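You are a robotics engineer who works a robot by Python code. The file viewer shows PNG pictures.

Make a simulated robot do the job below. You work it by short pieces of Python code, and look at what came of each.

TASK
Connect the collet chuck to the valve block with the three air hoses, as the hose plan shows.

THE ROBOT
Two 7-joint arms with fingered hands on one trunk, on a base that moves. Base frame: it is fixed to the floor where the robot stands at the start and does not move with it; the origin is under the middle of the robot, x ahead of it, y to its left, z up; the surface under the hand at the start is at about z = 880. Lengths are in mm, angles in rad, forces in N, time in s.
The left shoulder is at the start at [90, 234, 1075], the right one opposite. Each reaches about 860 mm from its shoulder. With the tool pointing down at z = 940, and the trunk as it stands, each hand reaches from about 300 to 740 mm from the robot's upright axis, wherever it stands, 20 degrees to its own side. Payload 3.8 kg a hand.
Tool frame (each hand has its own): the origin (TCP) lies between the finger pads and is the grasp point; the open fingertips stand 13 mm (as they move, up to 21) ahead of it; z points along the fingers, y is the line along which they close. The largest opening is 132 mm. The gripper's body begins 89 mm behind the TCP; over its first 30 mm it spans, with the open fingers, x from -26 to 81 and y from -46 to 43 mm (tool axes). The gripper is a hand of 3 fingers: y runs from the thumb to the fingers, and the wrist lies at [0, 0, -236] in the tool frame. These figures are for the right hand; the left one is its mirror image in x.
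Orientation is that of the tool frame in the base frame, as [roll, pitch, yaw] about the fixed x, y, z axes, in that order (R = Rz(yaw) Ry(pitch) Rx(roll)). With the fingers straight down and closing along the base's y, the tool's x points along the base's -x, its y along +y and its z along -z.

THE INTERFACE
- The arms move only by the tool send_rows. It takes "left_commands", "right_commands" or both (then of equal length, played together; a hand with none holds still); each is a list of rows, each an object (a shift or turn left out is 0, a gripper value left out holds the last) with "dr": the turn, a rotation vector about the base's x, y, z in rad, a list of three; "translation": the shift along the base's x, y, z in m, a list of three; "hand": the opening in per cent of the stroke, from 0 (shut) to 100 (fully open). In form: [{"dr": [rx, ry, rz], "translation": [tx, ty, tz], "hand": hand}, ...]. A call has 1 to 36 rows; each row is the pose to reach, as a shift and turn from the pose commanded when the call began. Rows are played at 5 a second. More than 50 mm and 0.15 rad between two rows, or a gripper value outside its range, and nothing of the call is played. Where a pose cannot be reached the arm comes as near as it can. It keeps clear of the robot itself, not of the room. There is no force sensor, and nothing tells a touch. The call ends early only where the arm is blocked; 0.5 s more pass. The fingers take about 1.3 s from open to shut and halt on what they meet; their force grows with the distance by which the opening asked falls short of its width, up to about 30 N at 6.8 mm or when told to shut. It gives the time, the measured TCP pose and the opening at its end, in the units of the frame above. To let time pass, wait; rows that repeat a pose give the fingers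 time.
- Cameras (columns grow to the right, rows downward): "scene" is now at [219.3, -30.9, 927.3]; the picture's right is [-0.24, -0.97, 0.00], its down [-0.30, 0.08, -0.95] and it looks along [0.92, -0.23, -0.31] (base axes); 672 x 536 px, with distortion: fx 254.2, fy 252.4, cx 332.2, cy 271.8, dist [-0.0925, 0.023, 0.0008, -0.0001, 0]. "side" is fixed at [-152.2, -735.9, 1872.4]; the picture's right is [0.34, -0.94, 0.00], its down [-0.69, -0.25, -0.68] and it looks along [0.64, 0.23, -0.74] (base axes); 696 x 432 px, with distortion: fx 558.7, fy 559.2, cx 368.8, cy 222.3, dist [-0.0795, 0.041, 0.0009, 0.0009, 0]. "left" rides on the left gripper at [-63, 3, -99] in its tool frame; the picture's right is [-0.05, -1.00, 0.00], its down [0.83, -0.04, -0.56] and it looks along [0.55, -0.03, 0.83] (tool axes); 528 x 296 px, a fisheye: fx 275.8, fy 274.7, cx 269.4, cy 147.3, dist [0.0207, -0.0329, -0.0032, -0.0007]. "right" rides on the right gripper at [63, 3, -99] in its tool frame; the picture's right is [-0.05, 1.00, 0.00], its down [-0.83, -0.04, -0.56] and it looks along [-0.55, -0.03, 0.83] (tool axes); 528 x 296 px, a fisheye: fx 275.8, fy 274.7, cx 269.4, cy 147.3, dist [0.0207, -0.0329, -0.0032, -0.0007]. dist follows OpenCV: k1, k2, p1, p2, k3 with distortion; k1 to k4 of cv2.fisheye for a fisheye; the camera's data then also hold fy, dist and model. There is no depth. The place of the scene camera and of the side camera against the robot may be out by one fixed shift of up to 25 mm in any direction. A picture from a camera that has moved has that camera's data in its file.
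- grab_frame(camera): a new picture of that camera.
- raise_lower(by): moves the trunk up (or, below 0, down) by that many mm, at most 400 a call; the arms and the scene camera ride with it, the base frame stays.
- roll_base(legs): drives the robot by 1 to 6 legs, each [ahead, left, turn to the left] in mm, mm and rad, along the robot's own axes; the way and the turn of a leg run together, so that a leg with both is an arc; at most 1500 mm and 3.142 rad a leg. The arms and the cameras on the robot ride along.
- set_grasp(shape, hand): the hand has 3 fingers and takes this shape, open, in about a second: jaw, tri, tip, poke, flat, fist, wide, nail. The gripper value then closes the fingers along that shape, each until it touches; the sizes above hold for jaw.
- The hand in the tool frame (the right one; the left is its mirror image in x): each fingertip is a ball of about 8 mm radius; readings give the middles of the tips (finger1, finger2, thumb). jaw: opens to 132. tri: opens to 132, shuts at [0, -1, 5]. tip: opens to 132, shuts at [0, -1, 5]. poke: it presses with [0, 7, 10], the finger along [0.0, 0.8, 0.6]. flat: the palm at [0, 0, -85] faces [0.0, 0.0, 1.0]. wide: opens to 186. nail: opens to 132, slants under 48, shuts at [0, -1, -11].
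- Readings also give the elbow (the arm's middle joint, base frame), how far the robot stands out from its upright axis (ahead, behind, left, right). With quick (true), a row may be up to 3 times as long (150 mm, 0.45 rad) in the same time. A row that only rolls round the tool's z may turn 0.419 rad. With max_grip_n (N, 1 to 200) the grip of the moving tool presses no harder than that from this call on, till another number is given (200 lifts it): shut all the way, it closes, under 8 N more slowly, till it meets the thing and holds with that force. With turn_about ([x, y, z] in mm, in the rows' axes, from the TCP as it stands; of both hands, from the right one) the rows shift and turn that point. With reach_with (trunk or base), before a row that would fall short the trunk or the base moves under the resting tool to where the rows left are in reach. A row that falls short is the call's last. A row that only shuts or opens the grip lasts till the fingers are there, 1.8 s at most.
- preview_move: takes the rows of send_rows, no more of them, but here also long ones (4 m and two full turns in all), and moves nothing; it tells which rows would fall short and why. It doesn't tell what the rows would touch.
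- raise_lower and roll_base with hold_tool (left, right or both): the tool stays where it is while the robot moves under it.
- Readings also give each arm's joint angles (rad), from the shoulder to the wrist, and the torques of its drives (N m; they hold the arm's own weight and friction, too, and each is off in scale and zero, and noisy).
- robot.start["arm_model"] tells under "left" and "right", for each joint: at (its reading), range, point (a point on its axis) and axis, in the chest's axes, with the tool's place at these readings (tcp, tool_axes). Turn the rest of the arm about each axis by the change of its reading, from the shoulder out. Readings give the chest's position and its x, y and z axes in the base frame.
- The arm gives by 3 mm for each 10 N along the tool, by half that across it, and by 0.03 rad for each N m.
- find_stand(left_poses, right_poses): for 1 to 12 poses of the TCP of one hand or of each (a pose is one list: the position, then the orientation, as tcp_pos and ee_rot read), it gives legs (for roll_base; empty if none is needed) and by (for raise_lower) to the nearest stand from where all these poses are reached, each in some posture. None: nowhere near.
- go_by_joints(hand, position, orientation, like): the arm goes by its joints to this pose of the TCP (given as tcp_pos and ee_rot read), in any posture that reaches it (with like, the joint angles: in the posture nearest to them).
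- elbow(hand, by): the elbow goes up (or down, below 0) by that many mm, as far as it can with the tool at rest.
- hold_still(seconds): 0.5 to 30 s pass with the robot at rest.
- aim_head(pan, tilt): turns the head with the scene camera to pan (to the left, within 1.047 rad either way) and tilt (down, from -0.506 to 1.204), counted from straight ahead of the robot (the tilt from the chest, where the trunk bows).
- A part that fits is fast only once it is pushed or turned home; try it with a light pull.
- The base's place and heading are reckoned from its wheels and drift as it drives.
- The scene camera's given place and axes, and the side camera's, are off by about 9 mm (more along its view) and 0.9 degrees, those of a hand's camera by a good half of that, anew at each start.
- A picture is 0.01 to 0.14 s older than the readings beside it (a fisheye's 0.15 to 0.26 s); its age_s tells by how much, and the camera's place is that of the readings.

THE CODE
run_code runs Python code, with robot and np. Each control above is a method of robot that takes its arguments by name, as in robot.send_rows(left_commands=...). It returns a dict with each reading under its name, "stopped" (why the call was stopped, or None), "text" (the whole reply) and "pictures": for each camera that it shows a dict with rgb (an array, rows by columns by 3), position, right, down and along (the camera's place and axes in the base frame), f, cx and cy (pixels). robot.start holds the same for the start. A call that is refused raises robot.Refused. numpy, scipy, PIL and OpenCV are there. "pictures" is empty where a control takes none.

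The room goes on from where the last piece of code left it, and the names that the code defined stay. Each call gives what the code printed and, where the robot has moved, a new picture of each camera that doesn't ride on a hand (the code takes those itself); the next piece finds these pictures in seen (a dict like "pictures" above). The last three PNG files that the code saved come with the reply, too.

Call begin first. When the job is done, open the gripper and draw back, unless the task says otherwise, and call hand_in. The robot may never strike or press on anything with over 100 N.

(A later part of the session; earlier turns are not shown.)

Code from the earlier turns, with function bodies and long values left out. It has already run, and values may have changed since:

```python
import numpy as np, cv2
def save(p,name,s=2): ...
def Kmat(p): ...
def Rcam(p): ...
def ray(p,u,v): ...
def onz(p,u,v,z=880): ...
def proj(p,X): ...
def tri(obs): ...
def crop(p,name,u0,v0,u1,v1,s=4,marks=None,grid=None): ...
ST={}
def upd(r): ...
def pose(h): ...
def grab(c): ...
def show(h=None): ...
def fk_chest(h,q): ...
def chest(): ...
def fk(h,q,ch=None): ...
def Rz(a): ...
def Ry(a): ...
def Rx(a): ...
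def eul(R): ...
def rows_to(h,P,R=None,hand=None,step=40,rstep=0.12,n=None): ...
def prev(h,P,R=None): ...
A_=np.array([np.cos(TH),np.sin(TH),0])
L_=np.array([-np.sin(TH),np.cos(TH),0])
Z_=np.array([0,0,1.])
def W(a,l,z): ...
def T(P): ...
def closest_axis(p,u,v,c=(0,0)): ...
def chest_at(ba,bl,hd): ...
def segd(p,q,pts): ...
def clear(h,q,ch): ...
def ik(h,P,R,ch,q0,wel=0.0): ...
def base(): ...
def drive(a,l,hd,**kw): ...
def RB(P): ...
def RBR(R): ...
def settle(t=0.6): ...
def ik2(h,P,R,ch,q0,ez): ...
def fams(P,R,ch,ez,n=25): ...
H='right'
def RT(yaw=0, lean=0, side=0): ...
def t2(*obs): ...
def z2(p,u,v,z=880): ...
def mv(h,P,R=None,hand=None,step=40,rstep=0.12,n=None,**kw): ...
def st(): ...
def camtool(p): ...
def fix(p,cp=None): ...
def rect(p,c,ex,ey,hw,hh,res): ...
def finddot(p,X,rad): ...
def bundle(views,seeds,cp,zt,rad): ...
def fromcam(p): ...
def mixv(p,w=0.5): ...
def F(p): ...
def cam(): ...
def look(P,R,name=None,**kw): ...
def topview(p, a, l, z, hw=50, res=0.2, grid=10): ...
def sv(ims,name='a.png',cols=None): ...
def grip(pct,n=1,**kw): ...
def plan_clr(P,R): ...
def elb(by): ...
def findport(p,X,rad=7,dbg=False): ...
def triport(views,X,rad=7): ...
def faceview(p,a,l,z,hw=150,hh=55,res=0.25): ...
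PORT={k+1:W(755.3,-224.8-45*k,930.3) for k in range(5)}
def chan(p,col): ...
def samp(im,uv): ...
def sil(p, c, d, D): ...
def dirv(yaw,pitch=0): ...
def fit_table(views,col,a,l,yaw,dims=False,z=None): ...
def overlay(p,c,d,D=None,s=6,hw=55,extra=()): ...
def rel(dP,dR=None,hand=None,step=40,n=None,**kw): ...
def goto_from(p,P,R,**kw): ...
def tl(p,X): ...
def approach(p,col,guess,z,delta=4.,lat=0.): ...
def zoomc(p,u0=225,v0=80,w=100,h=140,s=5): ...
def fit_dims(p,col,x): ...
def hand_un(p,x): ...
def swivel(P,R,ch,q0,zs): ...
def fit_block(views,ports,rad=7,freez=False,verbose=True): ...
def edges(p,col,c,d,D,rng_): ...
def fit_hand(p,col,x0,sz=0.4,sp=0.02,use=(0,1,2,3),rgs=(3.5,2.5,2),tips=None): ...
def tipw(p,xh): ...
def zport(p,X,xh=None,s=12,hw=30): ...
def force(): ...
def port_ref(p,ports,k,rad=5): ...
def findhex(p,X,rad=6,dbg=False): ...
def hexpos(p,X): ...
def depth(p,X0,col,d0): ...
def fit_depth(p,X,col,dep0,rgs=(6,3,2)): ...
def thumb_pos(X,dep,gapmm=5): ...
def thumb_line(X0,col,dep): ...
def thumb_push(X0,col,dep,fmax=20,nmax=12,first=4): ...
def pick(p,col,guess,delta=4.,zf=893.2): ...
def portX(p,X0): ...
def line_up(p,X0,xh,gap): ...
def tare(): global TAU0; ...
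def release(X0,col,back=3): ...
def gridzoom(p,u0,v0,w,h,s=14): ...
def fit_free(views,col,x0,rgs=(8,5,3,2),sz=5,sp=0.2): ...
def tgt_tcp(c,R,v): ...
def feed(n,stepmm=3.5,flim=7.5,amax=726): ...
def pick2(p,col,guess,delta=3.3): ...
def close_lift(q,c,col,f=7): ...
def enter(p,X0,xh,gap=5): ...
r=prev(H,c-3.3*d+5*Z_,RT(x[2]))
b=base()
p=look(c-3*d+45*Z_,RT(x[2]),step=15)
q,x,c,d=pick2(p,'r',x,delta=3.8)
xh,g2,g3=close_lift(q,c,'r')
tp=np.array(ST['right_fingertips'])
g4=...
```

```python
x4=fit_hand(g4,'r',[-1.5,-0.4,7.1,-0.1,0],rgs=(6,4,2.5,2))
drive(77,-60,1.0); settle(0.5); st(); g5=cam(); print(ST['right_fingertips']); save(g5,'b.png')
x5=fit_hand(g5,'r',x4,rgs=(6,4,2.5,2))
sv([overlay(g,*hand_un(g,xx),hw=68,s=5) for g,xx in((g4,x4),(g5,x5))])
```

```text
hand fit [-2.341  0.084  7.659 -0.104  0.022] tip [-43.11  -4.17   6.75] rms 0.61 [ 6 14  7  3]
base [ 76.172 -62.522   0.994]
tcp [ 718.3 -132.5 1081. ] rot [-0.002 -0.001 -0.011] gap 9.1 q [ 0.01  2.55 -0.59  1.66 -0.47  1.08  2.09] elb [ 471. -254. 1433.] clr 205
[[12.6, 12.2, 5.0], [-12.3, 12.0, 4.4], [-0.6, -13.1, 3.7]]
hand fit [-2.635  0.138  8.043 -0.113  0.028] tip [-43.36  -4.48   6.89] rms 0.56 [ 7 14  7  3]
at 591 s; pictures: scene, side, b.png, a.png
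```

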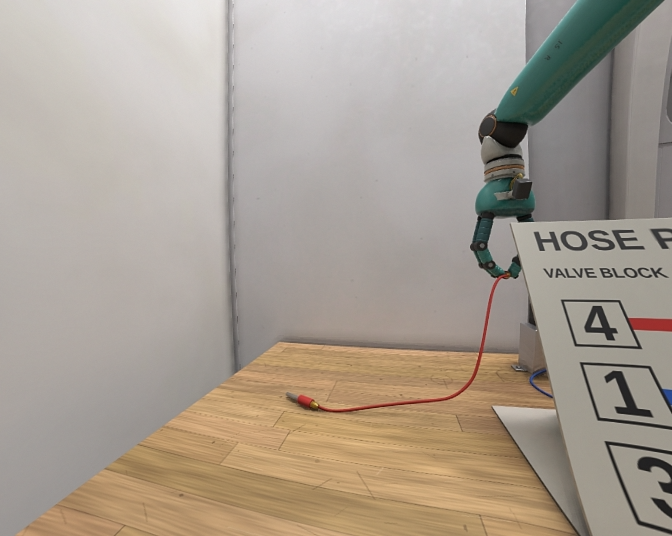

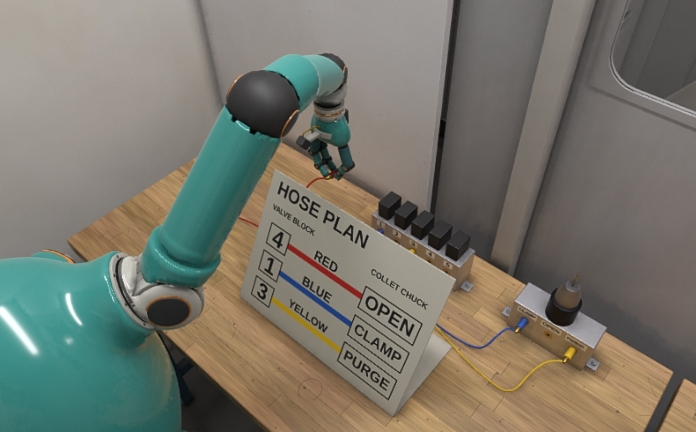

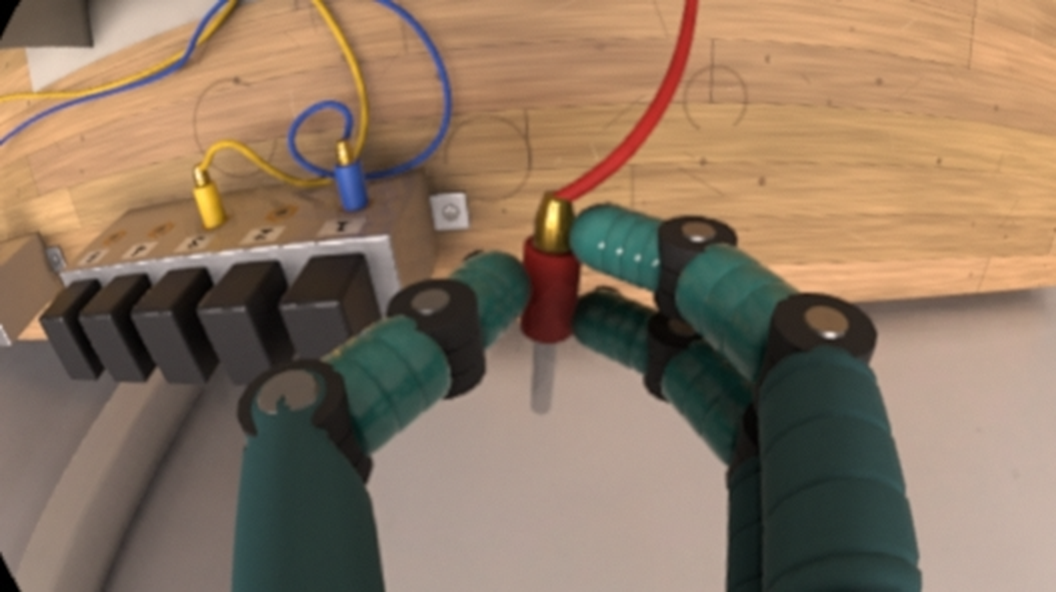

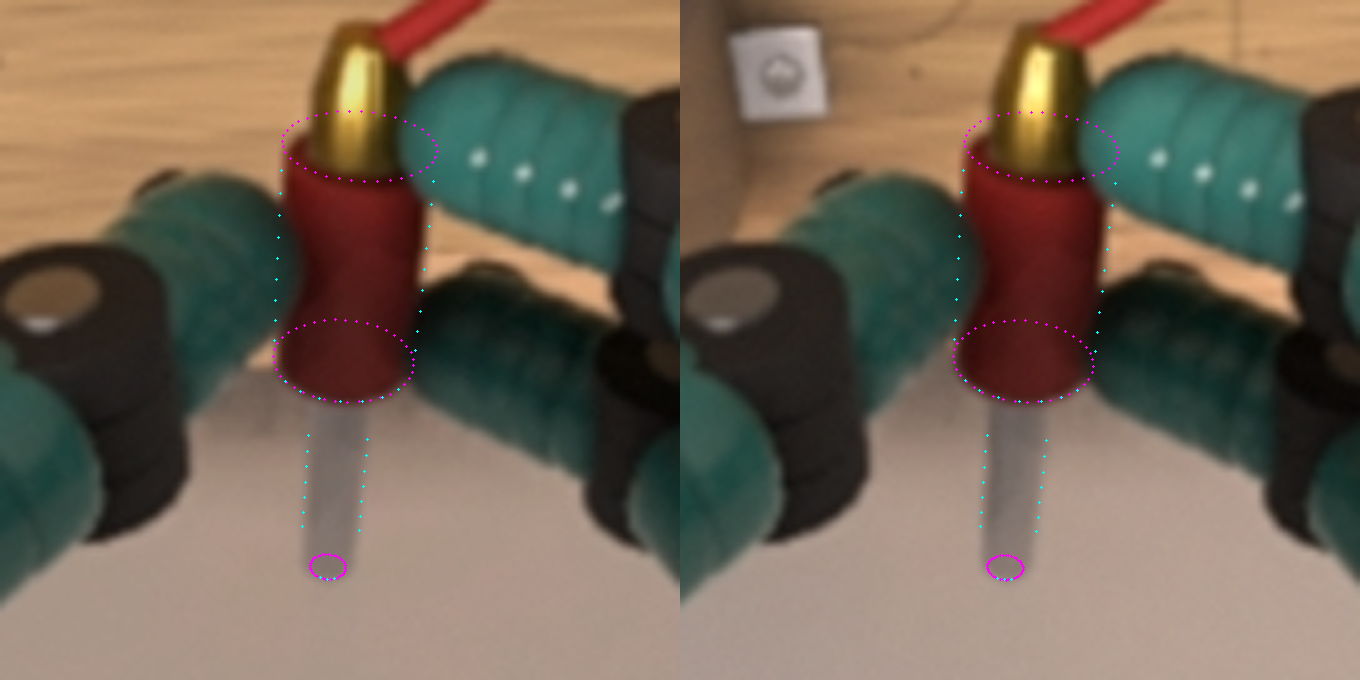

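```python
print('gusset',z2(g4,125,33,883),z2(g5,92,45,883),z2(g5,30,88,883))
xh=np.array([-2.3,0.1,7.6,-0.11,0.012])
drive(77,-215,1.0); settle(0.5); st(); vs=[cam()]
PB=fit_block(vs,{k:PORT[k]+W(3,-3,0) for k in(2,4,5)},8); print(T(PB[4]))
a4,l4,_=T(PB[4])
mv(H,W(a4-48,l4+60,1030),RT(0.06),step=20); st()
vs.append(look(W(a4-55,l4+10,985),RT(0.11),step=20)); st()
p=look(W(a4-57,l4,938),RT(0.11),step=15); st(); tare(); vs.append(p); print(ST['right_fingertips'])
PB=fit_block(vs,PB,5)
x=fit_hand(p,'r',xh,sz=0.2)
X=portX(p,PB[4]); t,d=tipw(p,xh); print(T(X),T(X-t),T(d))
sv([overlay(p,*hand_un(p,xh),hw=68,extra=[X]),cv2.resize(gridzoom(p,250,165,40,65,12),(502,816))]); save(p,'b.png')
```

```text
gusset [ 631.3 -177.5  883. ] [ 632.6 -427.7  883. ] [ 640.  -514.2  883. ]
base [  75.224 -215.785    0.995]
tcp [ 718.5 -285.1 1081.1] rot [-0.004 -0.001 -0.011] gap 9.1 q [ 0.01  2.55 -0.59  1.66 -0.47  1.08  2.09] elb [ 474. -405. 1434.] clr 206
block shift [-1.184 -3.865 -0.049  0.003] obs [(0, 2), (0, 4), (0, 5)] res [ 1.7  0.5 -0.6 -0.1 -0.3 -0.2]
[ 757.154 -366.665  930.251]
tcp [ 708.7 -306.7 1028.6] rot [ 0.002 -0.004  0.055] gap 9.1 q [ 0.18  2.41 -0.7   1.78 -0.7   1.    2.17] elb [ 488. -450. 1407.] clr 160
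tcp [ 701.8 -354.7  984.9] rot [0.002 0.004 0.113] gap 9.1 q [ 0.24  2.39 -0.92  1.84 -0.71  0.86  2.  ] elb [ 488. -464. 1401.] clr 124
tcp [ 699.1 -367.5  937.2] rot [0.002 0.004 0.113] gap 9.1 q [ 0.18  2.31 -0.95  1.86 -0.77  0.74  2.01] elb [ 508. -465. 1379.] clr 92
[[12.6, 12.2, 5.0], [-12.3, 12.0, 4.4], [-0.6, -13.1, 3.7]]
block shift [-0.448  0.807 -0.053  0.001] obs [(0, 2), (0, 4), (0, 5), (2, 4)] res [ 2.5 -0.   0.1 -0.6  0.3 -0.6 -2.   1.1]
hand fit [-2.278  0.011  7.679 -0.112  0.044] tip [-42.98  -4.58   5.87] rms 0.59 [ 6 14  7  3]
[ 756.154 -364.653  929.662] [13.134  1.867 -0.203] [1.    0.003 0.008]
at 598 s; pictures: scene, side, a.png, b.png
```

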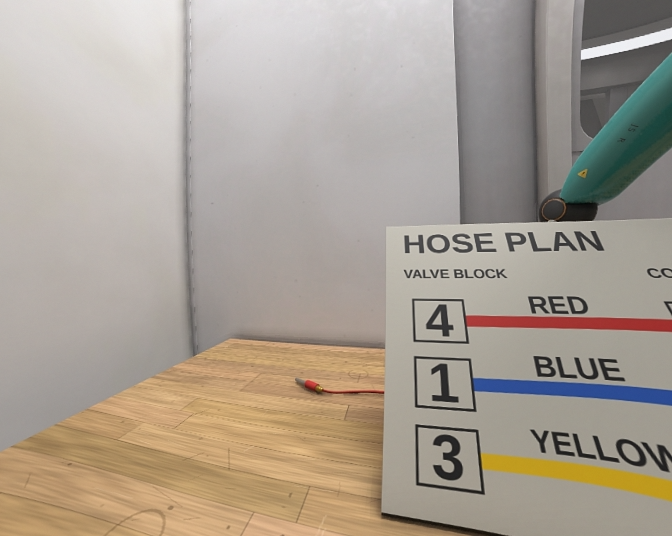

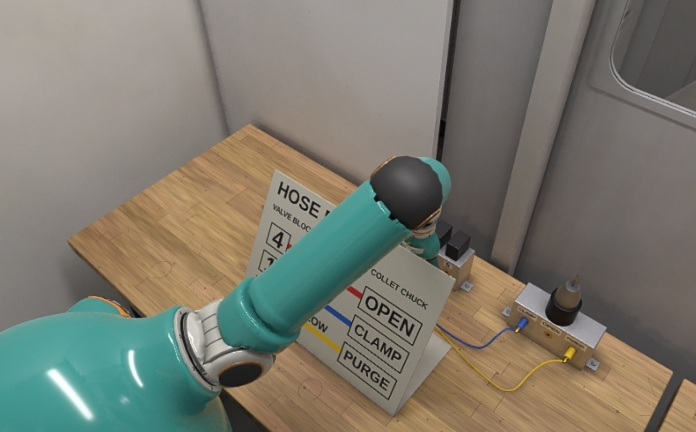

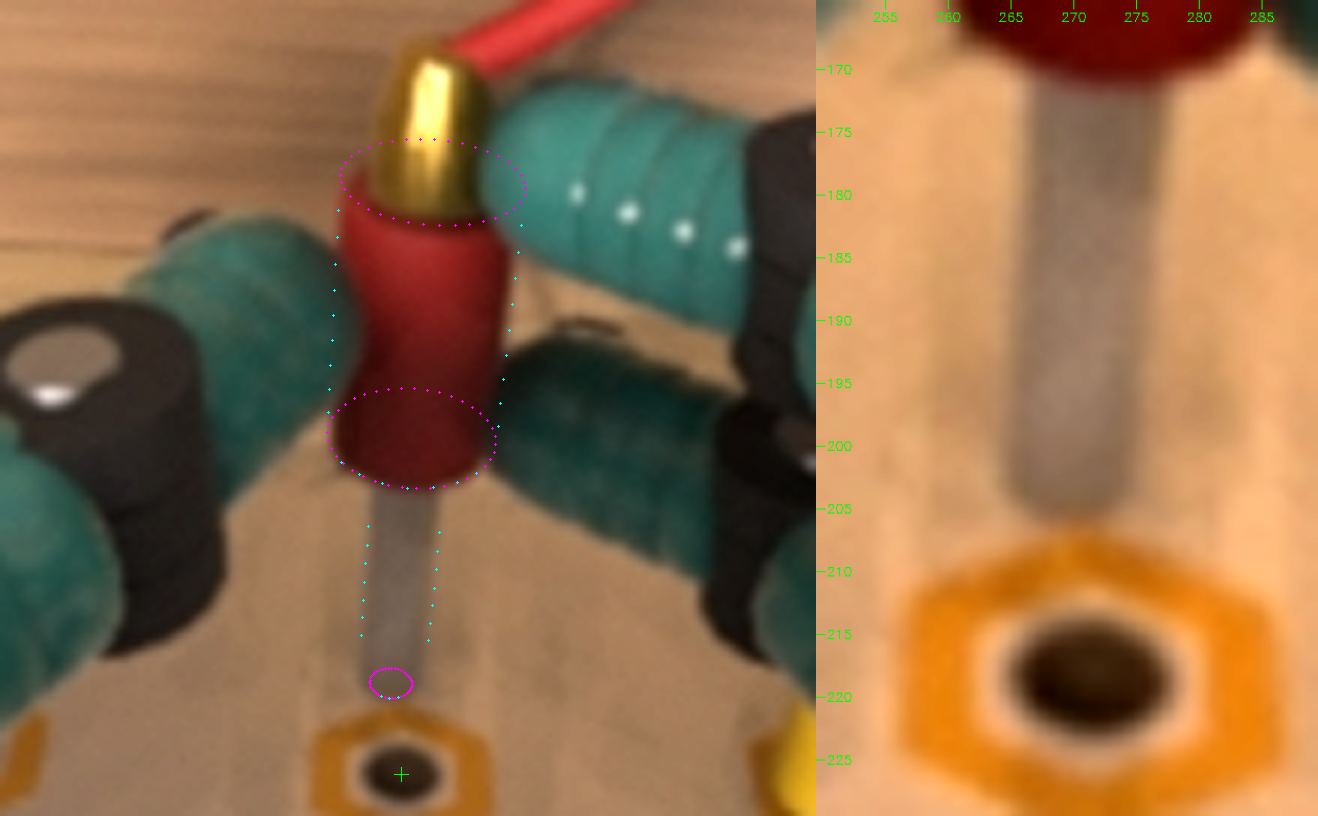

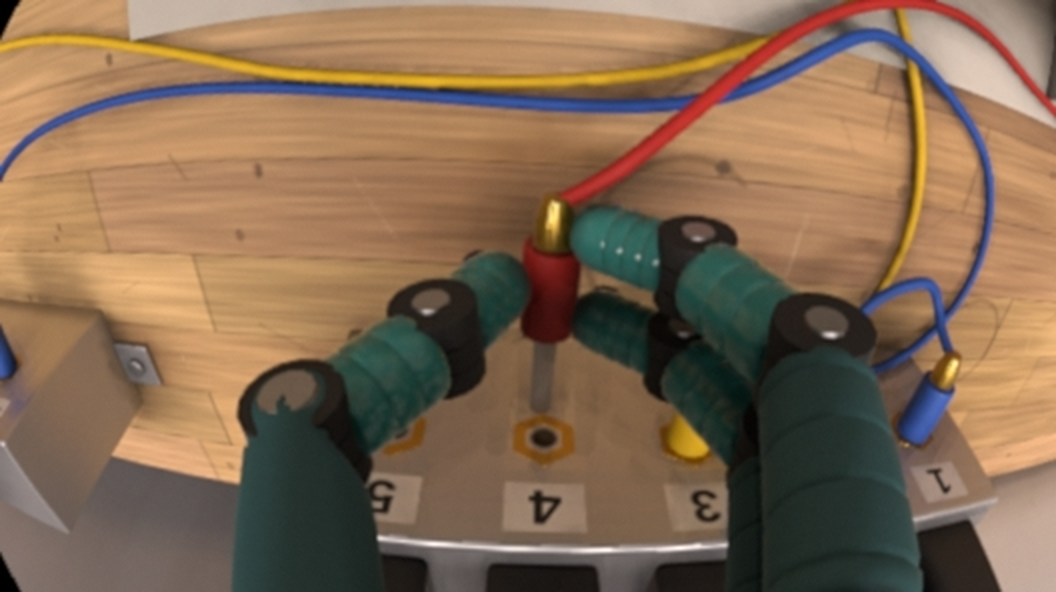

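```python
p=cam()
save(p,'a.png')
st()
print(xh,PB[4])
```

```text
tcp [ 699.1 -367.5  937.2] rot [0.002 0.004 0.113] gap 9.1 q [ 0.18  2.31 -0.95  1.86 -0.77  0.74  2.01] elb [ 508. -465. 1379.] clr 92
[-2.3    0.1    7.6   -0.11   0.012] [ 585.99  -602.567  930.198]
at 598 s; pictures: a.png
```

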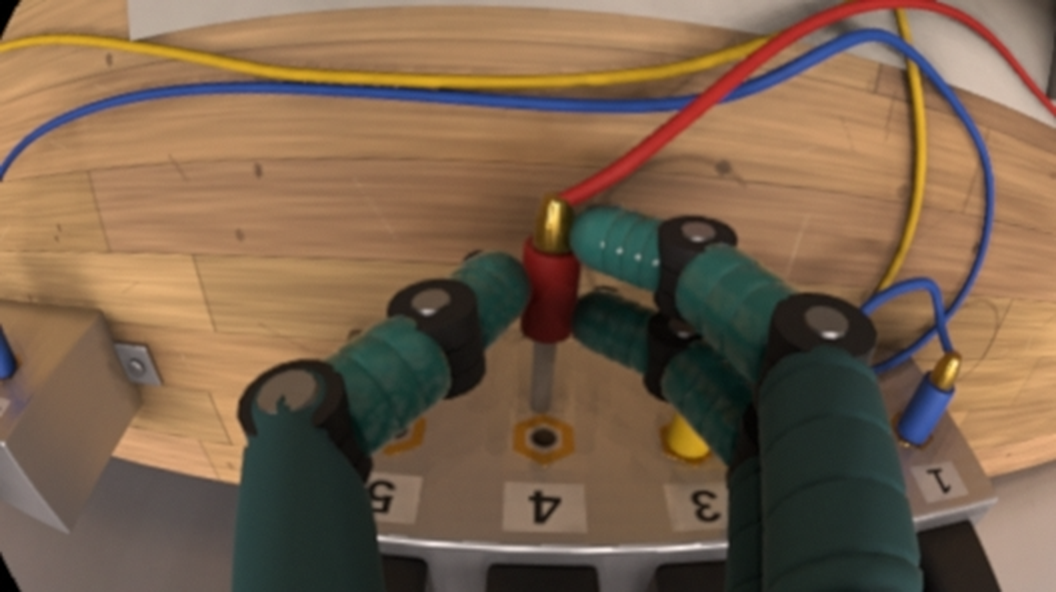

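```python
import cv2
def raydir(p,u,v):
    K=np.array([[275.8,0,269.4],[0,274.7,147.3],[0,0,1]]); D=np.array([0.0207,-0.0329,-0.0032,-0.0007])
    xy=cv2.fisheye.undistortPoints(np.array([[[u,v]]],float),K,D)[0,0]
    return np.array(p['right'])*xy[0]+np.array(p['down'])*xy[1]+np.array(p['along'])
o=tl(p,np.array(p['position']))
for nm,(u,v),xpl in [('f2 tip',(299,158),-12),('f2 joint',(340,168),-12+8),('f1 tip',(297,118),12),('f1 joint',(348,116),12+9),('th tip',(252,141),0),('th joint',(215,151),9)]:
    d=p['Rt'].T@raydir(p,u,v); s=(xpl-o[0])/d[0]; print(nm,(o+s*d).round(1))
print(ST['right_fingertips'])
```

```text
f2 tip [-12.   11.6   7.1]
f2 joint [ -4.   27.4 -12.3]
f1 tip [12.  10.3  4. ]
f1 joint [ 21.   28.1 -12.6]
th tip [  0.  -10.5   5.7]
th joint [  9.  -23.2 -14.5]
[[12.6, 12.2, 5.0], [-12.3, 12.0, 4.4], [-0.6, -13.1, 3.7]]
at 598 s; pictures: none, as the robot has not moved
```

```python
tare()
pp=enter(p,PB[4],xh)
```

```text
[ 4.648 -0.929 -1.265] [-0.   0.1  0.9]
[ 711.952 -365.178  938.979] [0.  0.1 1.2]
[ 713.4 -365.3  938.7] F [0.1 0.  1.4] 7.7
[ 715.7 -365.6  938.2] F [ 0.  -0.1  1.4] 8.4
[ 717.6 -365.1  938.5] F [0.  0.1 0.9] 8.4
at 608 s; pictures: scene, side, a.png
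```

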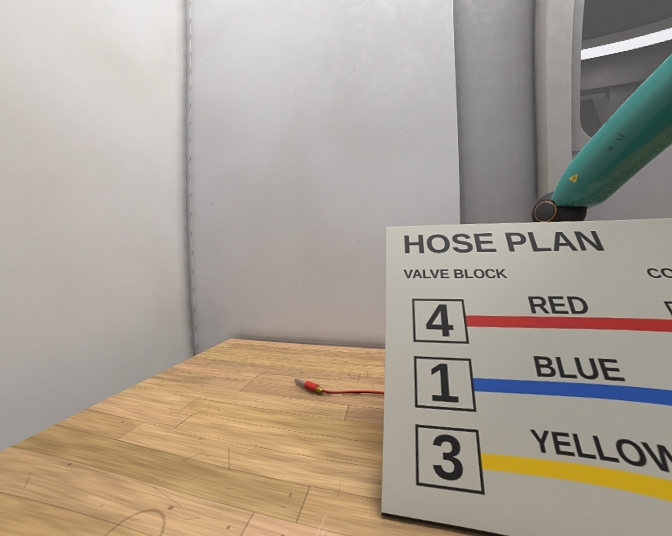

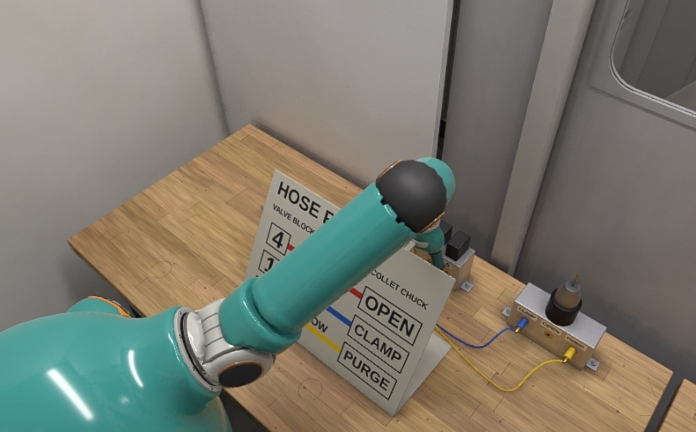

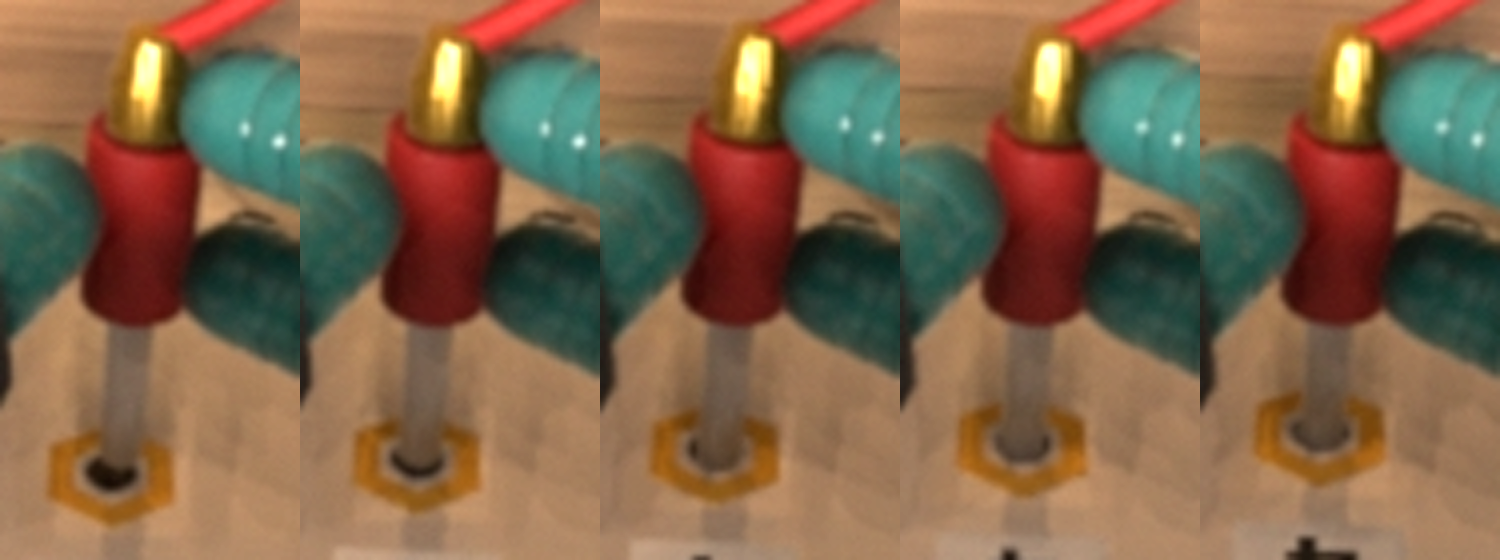

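```python
rel(2.5*A_,step=1.5); grip(0,max_grip_n=20); ims,pp=feed(6,stepmm=3,flim=9,amax=756.7-29); sv(ims)
```

```text
[ 723.4 -367.2  938.2] F [ 2.3 -0.5  1.3] 8.6
[ 724.  -365.7  938.5] F [ 4.5 -0.2  0.8] 8.6
[ 727.8 -367.4  937.9] F [ 3.  -0.2  1.4] 8.5
at 614 s; pictures: scene, side, a.png
```

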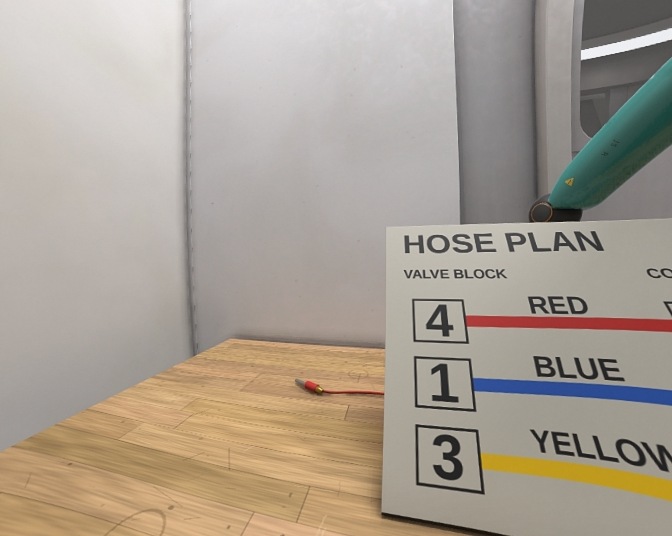

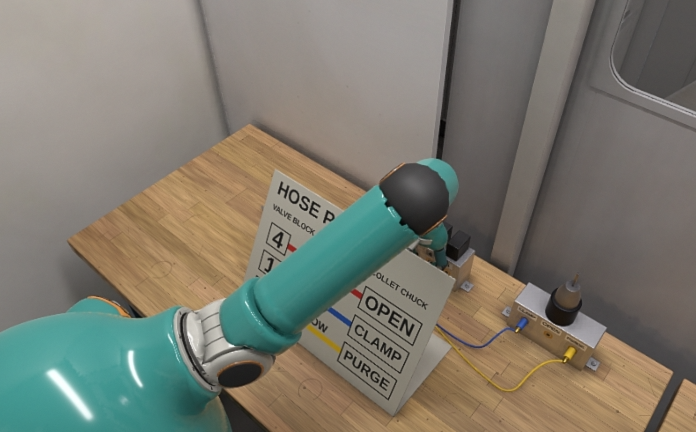

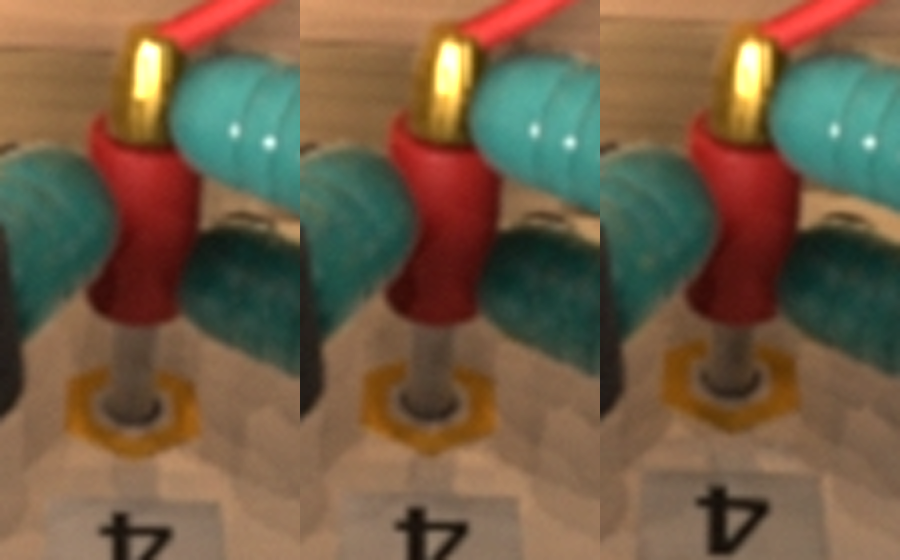

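```python
ims,pp=feed(3,stepmm=2.2,flim=9,amax=731); sv(ims)
```

```text
[ 729.  -366.5  938.9] F [ 4.2 -0.6  1.1] 8.6
[ 731.1 -366.2  939. ] F [ 6.1 -0.7  2.8] 8.6
at 617 s; pictures: scene, side, a.png
```

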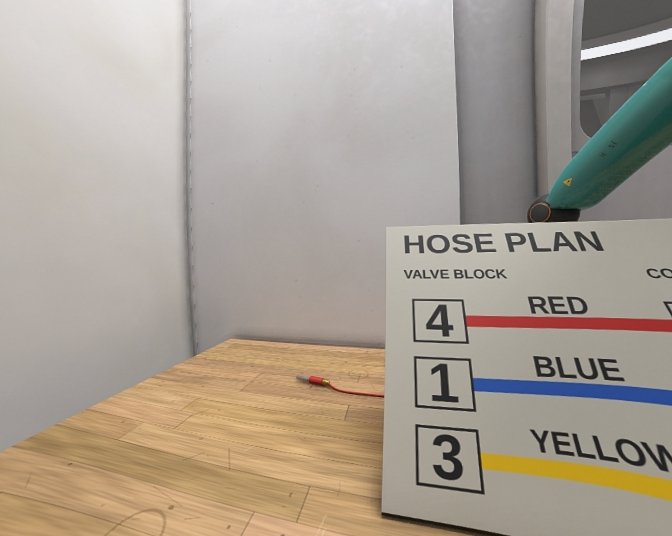

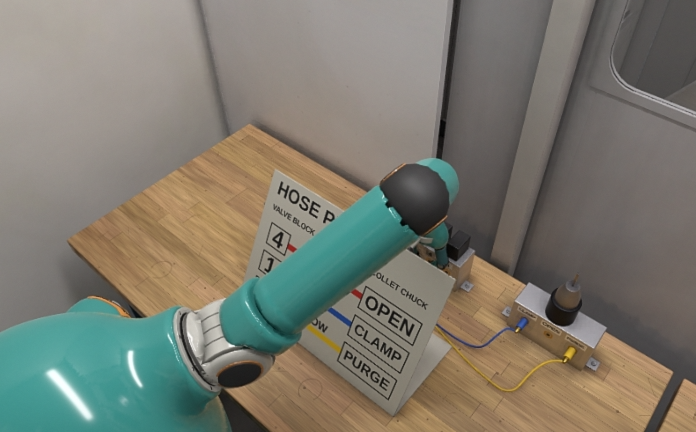

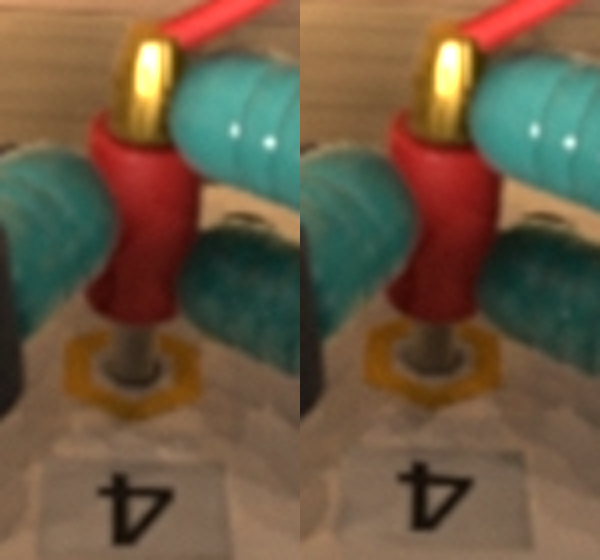

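```python
p,x,m,X=release(PB[4],'r',back=max(0.5,force()[0]*0.5)); save(p,'a.png'); print(T(X)); st()
```

```text
released: depth [17.23 -0.52  0.02] F [0.  0.1 1.6]
[ 756.801 -364.85   930.198]
tcp [ 730.2 -366.7  939.3] rot [-0.003 -0.001  0.11 ] gap 27.5 q [ 0.16  2.24 -0.88  1.72 -0.78  0.82  2.  ] elb [ 522. -470. 1362.] clr 108
at 619 s; pictures: scene, side, a.png
```

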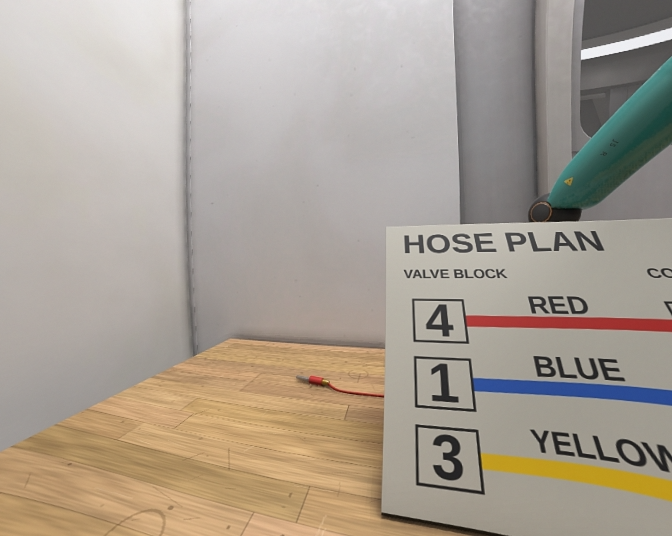

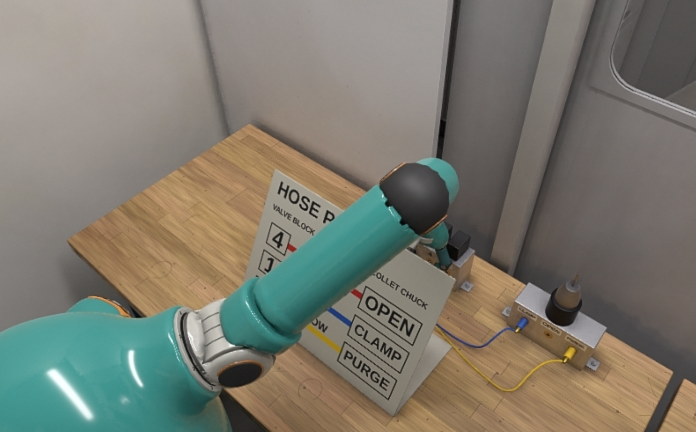

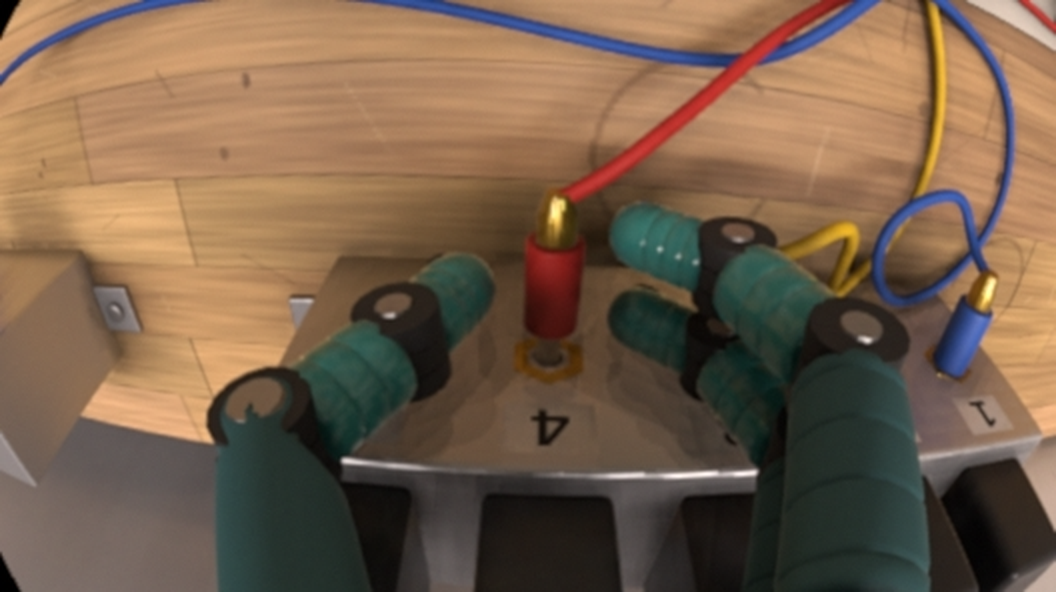

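```python
rel(24*Z_,step=8); grip(4); settle(0.5); print(ST['right_fingertips'],ST['right_finger_gap'])
THY=ST['right_fingertips'][2][1]
def thumb_pos(X,dep,gapmm=5):
    th=np.array([0,THY,4.2]); tail=X+A_*(dep-67)
    return tail-(8+gapmm)*A_-RT(0)@th
X4=X.copy()
print(T(thumb_pos(X4,17.2)))
p,x,m,X,t=thumb_line(X4,'r',17.2); save(p,'a.png')
```

```text
[[11.6, 11.6, 5.1], [-12.0, 10.6, 4.5], [-0.2, -11.8, 4.8]] 5.9
[ 694.001 -353.05   934.398]
tcp [ 695.6 -352.3  935.3] rot [-0.006  0.005  0.001] gap 5.9 q [ 0.13  2.31 -0.87  1.88 -0.8   0.74  2.19] elb [ 511. -459. 1377.] clr 87
F [-0.1  0.  -0.3] depth [18.54 -0.57  0.01] port [ 758.3 -365.2  930.2] tail in tool [-14.  -14.2   5.1] thumb [-0.2, -11.8, 4.8]
at 625 s; pictures: scene, side, a.png
```

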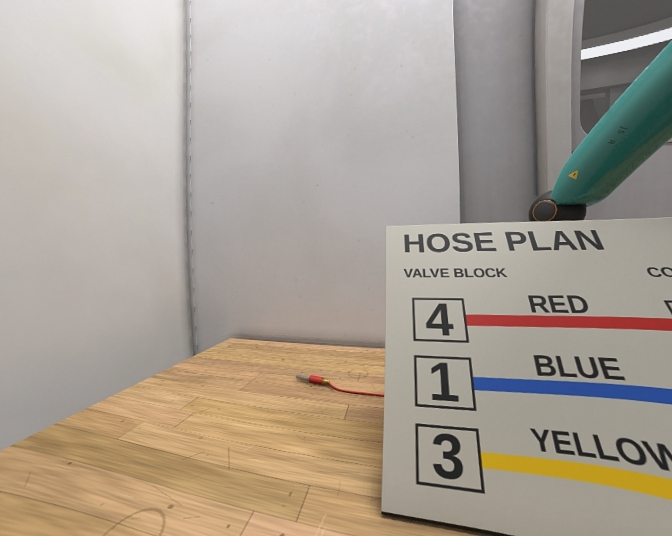

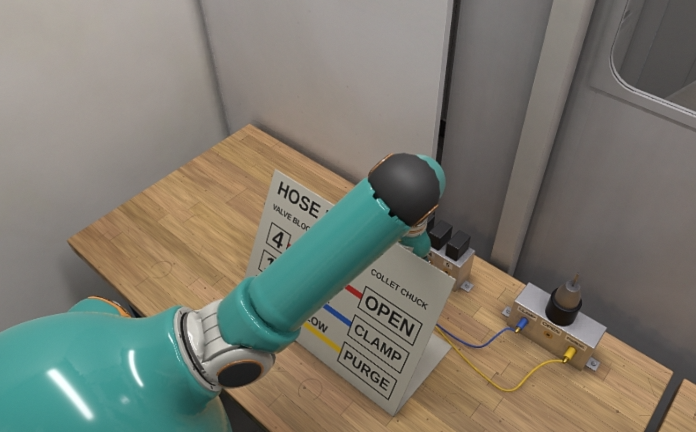

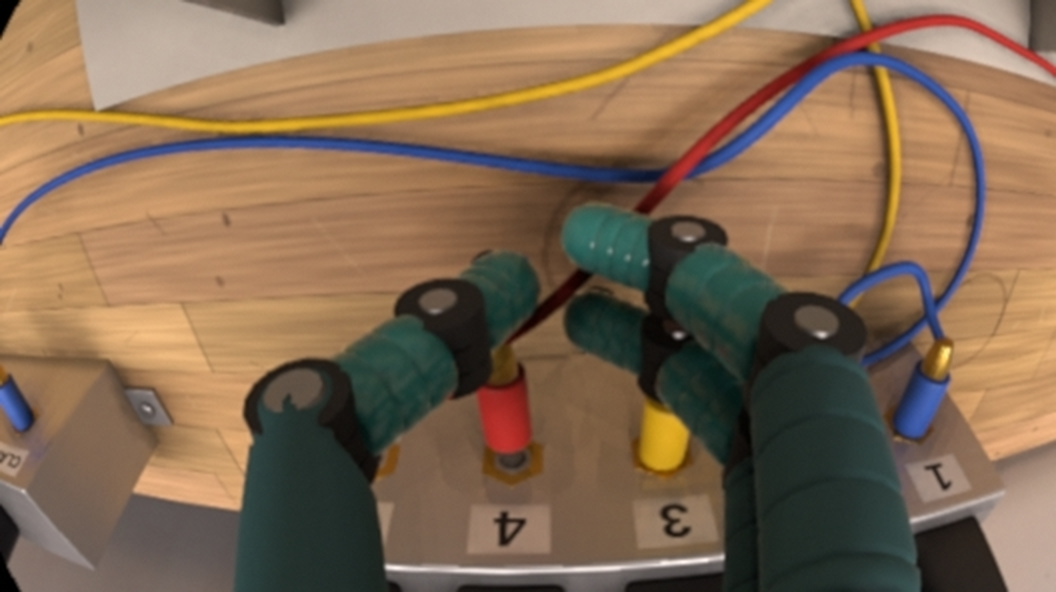

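```python
rel(-2.0*L_-0.6*Z_,step=1.5); settle(0.6); p=cam(); x,m,X=depth(p,X4,'r',17.5); print(x.round(2),tl(p,m[0]-26*A_).round(1)); tare()
def thumb_push(X0,col,dep,fmax=20,nmax=12,first=4):
    ims=[]; tot=first; rel(first*A_,step=2)
    for i in range(nmax):
        rel(3*A_,step=1.5); tot+=3; settle(0.5); pp=cam(); x,m,X=depth(pp,X0,col,dep); dep=float(np.clip(x[0],dep-1,29.3))
        Fv=force(); t=tl(pp,m[0]-26*A_); print(T(pp['tcp']).round(1),'F',Fv,'depth',x.round(2),'tail in tool',t.round(1)); ims.append(zoomc(pp,220,125,75,115,3))
        if Fv[0]>fmax-1 or abs(Fv[1])>7 or t[0]>0: break
    return ims,tot
ims,tot=thumb_push(X4,'r',17.5,fmax=21,nmax=12,first=3); sv(ims[-8:])
```

```text
[18.53 -0.53  0.  ] [-13.8 -11.9   4.2]
[ 699.7 -353.5  934.5] F [0.5 0.  0.1] depth [18.46 -0.64  0.02] tail in tool [-10.2 -12.4   4.3]
[ 701.4 -354.3  933.4] F [ 3.  -0.5  0.6] depth [18.95 -0.8   0.04] tail in tool [ -6.8 -12.1   3.2]
[ 702.3 -354.9  934.2] F [ 7.2 -0.8  0.9] depth [18.86 -0.98  0.04] tail in tool [ -6.2 -12.1   4. ]
[ 703.1 -354.1  933.4] F [ 9.1 -0.8  1. ] depth [18.77 -0.83  0.04] tail in tool [ -5.  -12.7   3.2]
[ 705.7 -353.5  933. ] F [13.7 -1.2  0.9] depth [22.14 -1.03  0.04] tail in tool [ -4.1 -12.5   2.8]
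[ 710.1 -353.5  933.8] F [10.1 -1.2  1. ] depth [24.88 -0.91  0.03] tail in tool [ -5.  -12.5   3.6]
[ 713.  -354.   933.9] F [ 9.9 -1.3  0.9] depth [28.68 -0.91  0.03] tail in tool [ -5.6 -11.9   3.7]
[ 714.1 -354.6  934.1] F [11.2 -1.6  1.8] depth [32.28 -0.8   0.01] tail in tool [ -7.9 -12.    3.8]
[ 715.  -354.   933.3] F [14.6 -1.5  0.7] depth [32.27 -0.83  0.03] tail in tool [ -6.6 -11.9   3.1]
[ 715.4 -354.5  933.1] F [20.8 -1.9  1.5] depth [32.27 -0.72  0.01] tail in tool [ -6.5 -12.    2.8]
at 640 s; pictures: scene, side, a.png
```

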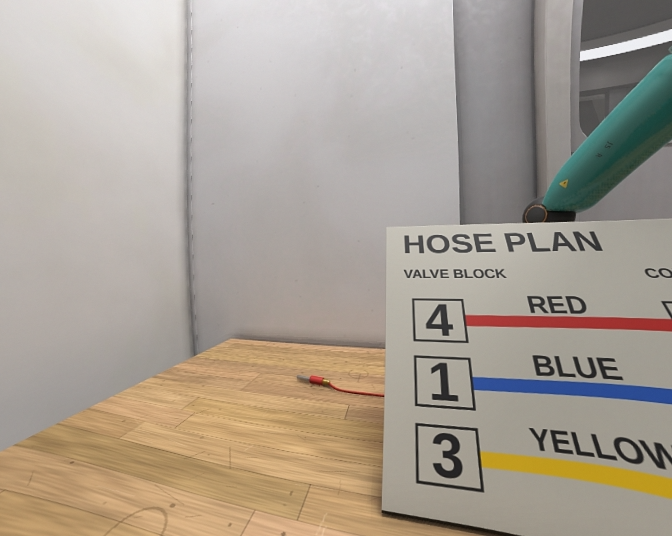

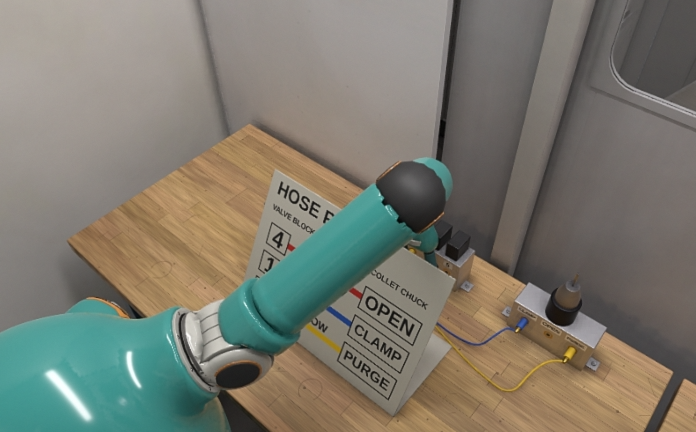

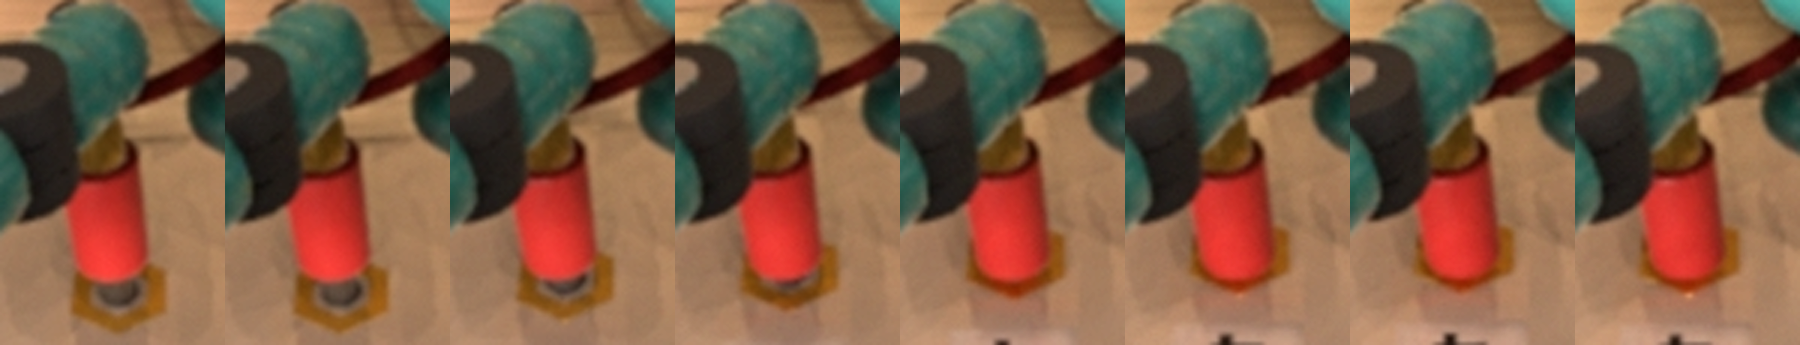

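```python
rel(-23*A_,step=4); settle(0.5); p=cam(); i0=zoomc(p,200,140,180,120,4)
rel(50*Z_,step=12); settle(0.6); p2=cam(); save(p2,'b.png'); sv([i0]); st()
```

```text
tcp [ 704.1 -355.6  981.7] rot [-0.003  0.003 -0.001] gap 5.2 q [ 0.21  2.4  -0.9   1.84 -0.7   0.84  2.1 ] elb [ 490. -457. 1401.] clr 123
at 644 s; pictures: scene, side, b.png, a.png
```

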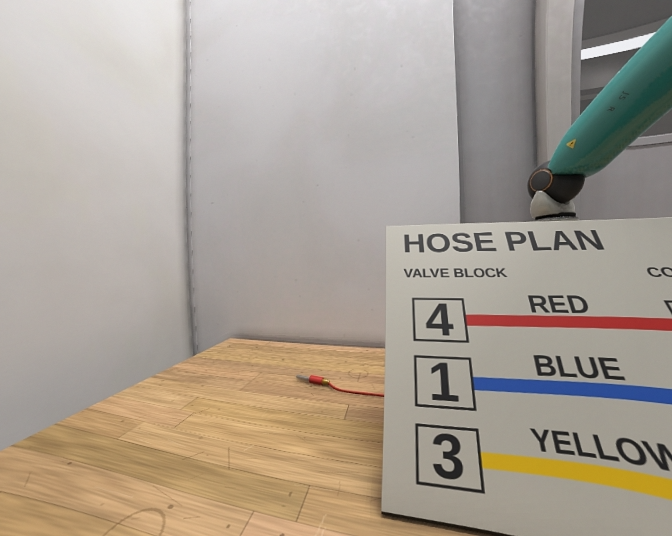

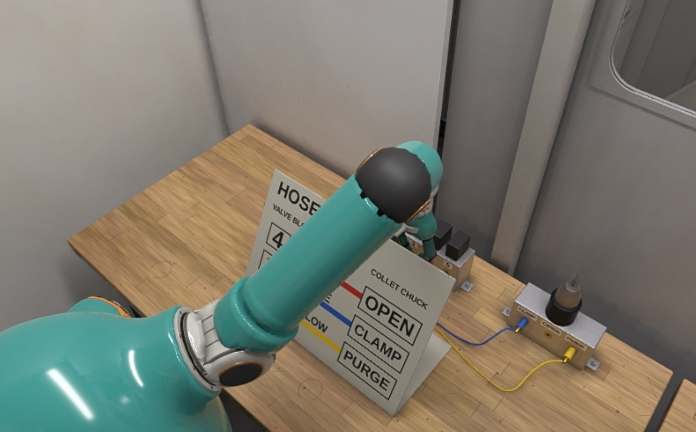

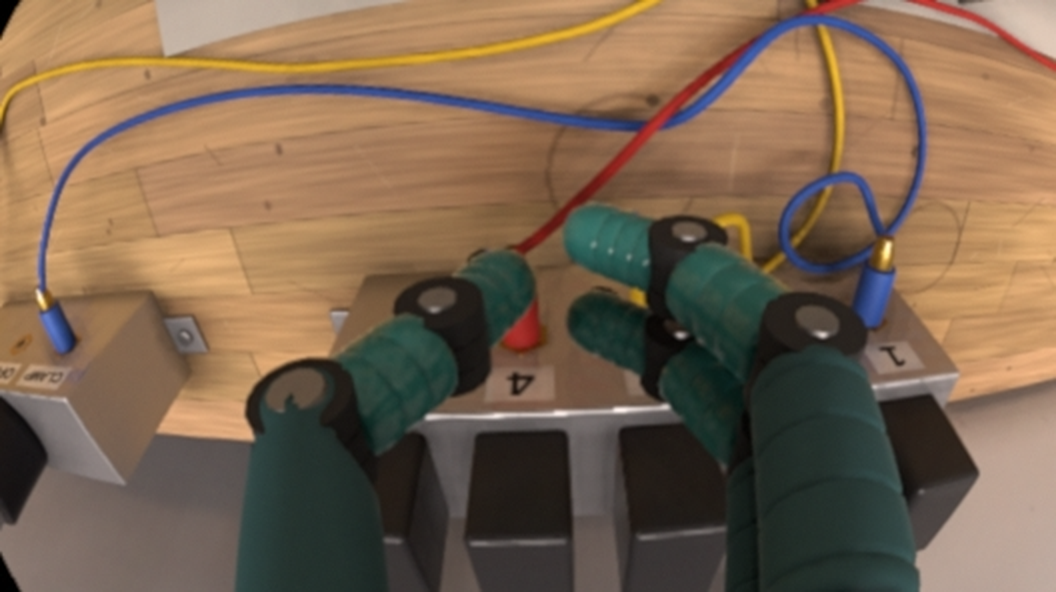

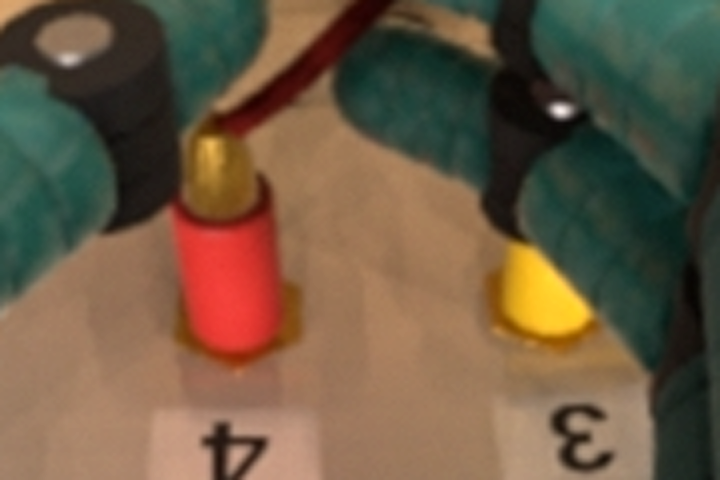

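```python
mv(H,W(710,-350,1080),RT(0),hand=30); elb(80); st()
mv(H,W(705,-230,1090),RT(0.4)); elb(80); settle(0.6); st(); p=cam(); save(p,'a.png')
```

```text
tcp [ 709.4 -349.7 1081.5] rot [-0.003  0.001 -0.001] gap 40.3 q [ 0.23  2.56 -0.86  1.72 -0.52  1.08  1.98] elb [ 453. -442. 1435.] clr 205
tcp [ 707.7 -228.6 1090.7] rot [0.006 0.    0.4  ] gap 40.3 q [-0.04  2.51 -0.36  1.64 -0.56  1.14  1.87] elb [ 484. -400. 1428.] clr 211
at 650 s; pictures: scene, side, a.png
```

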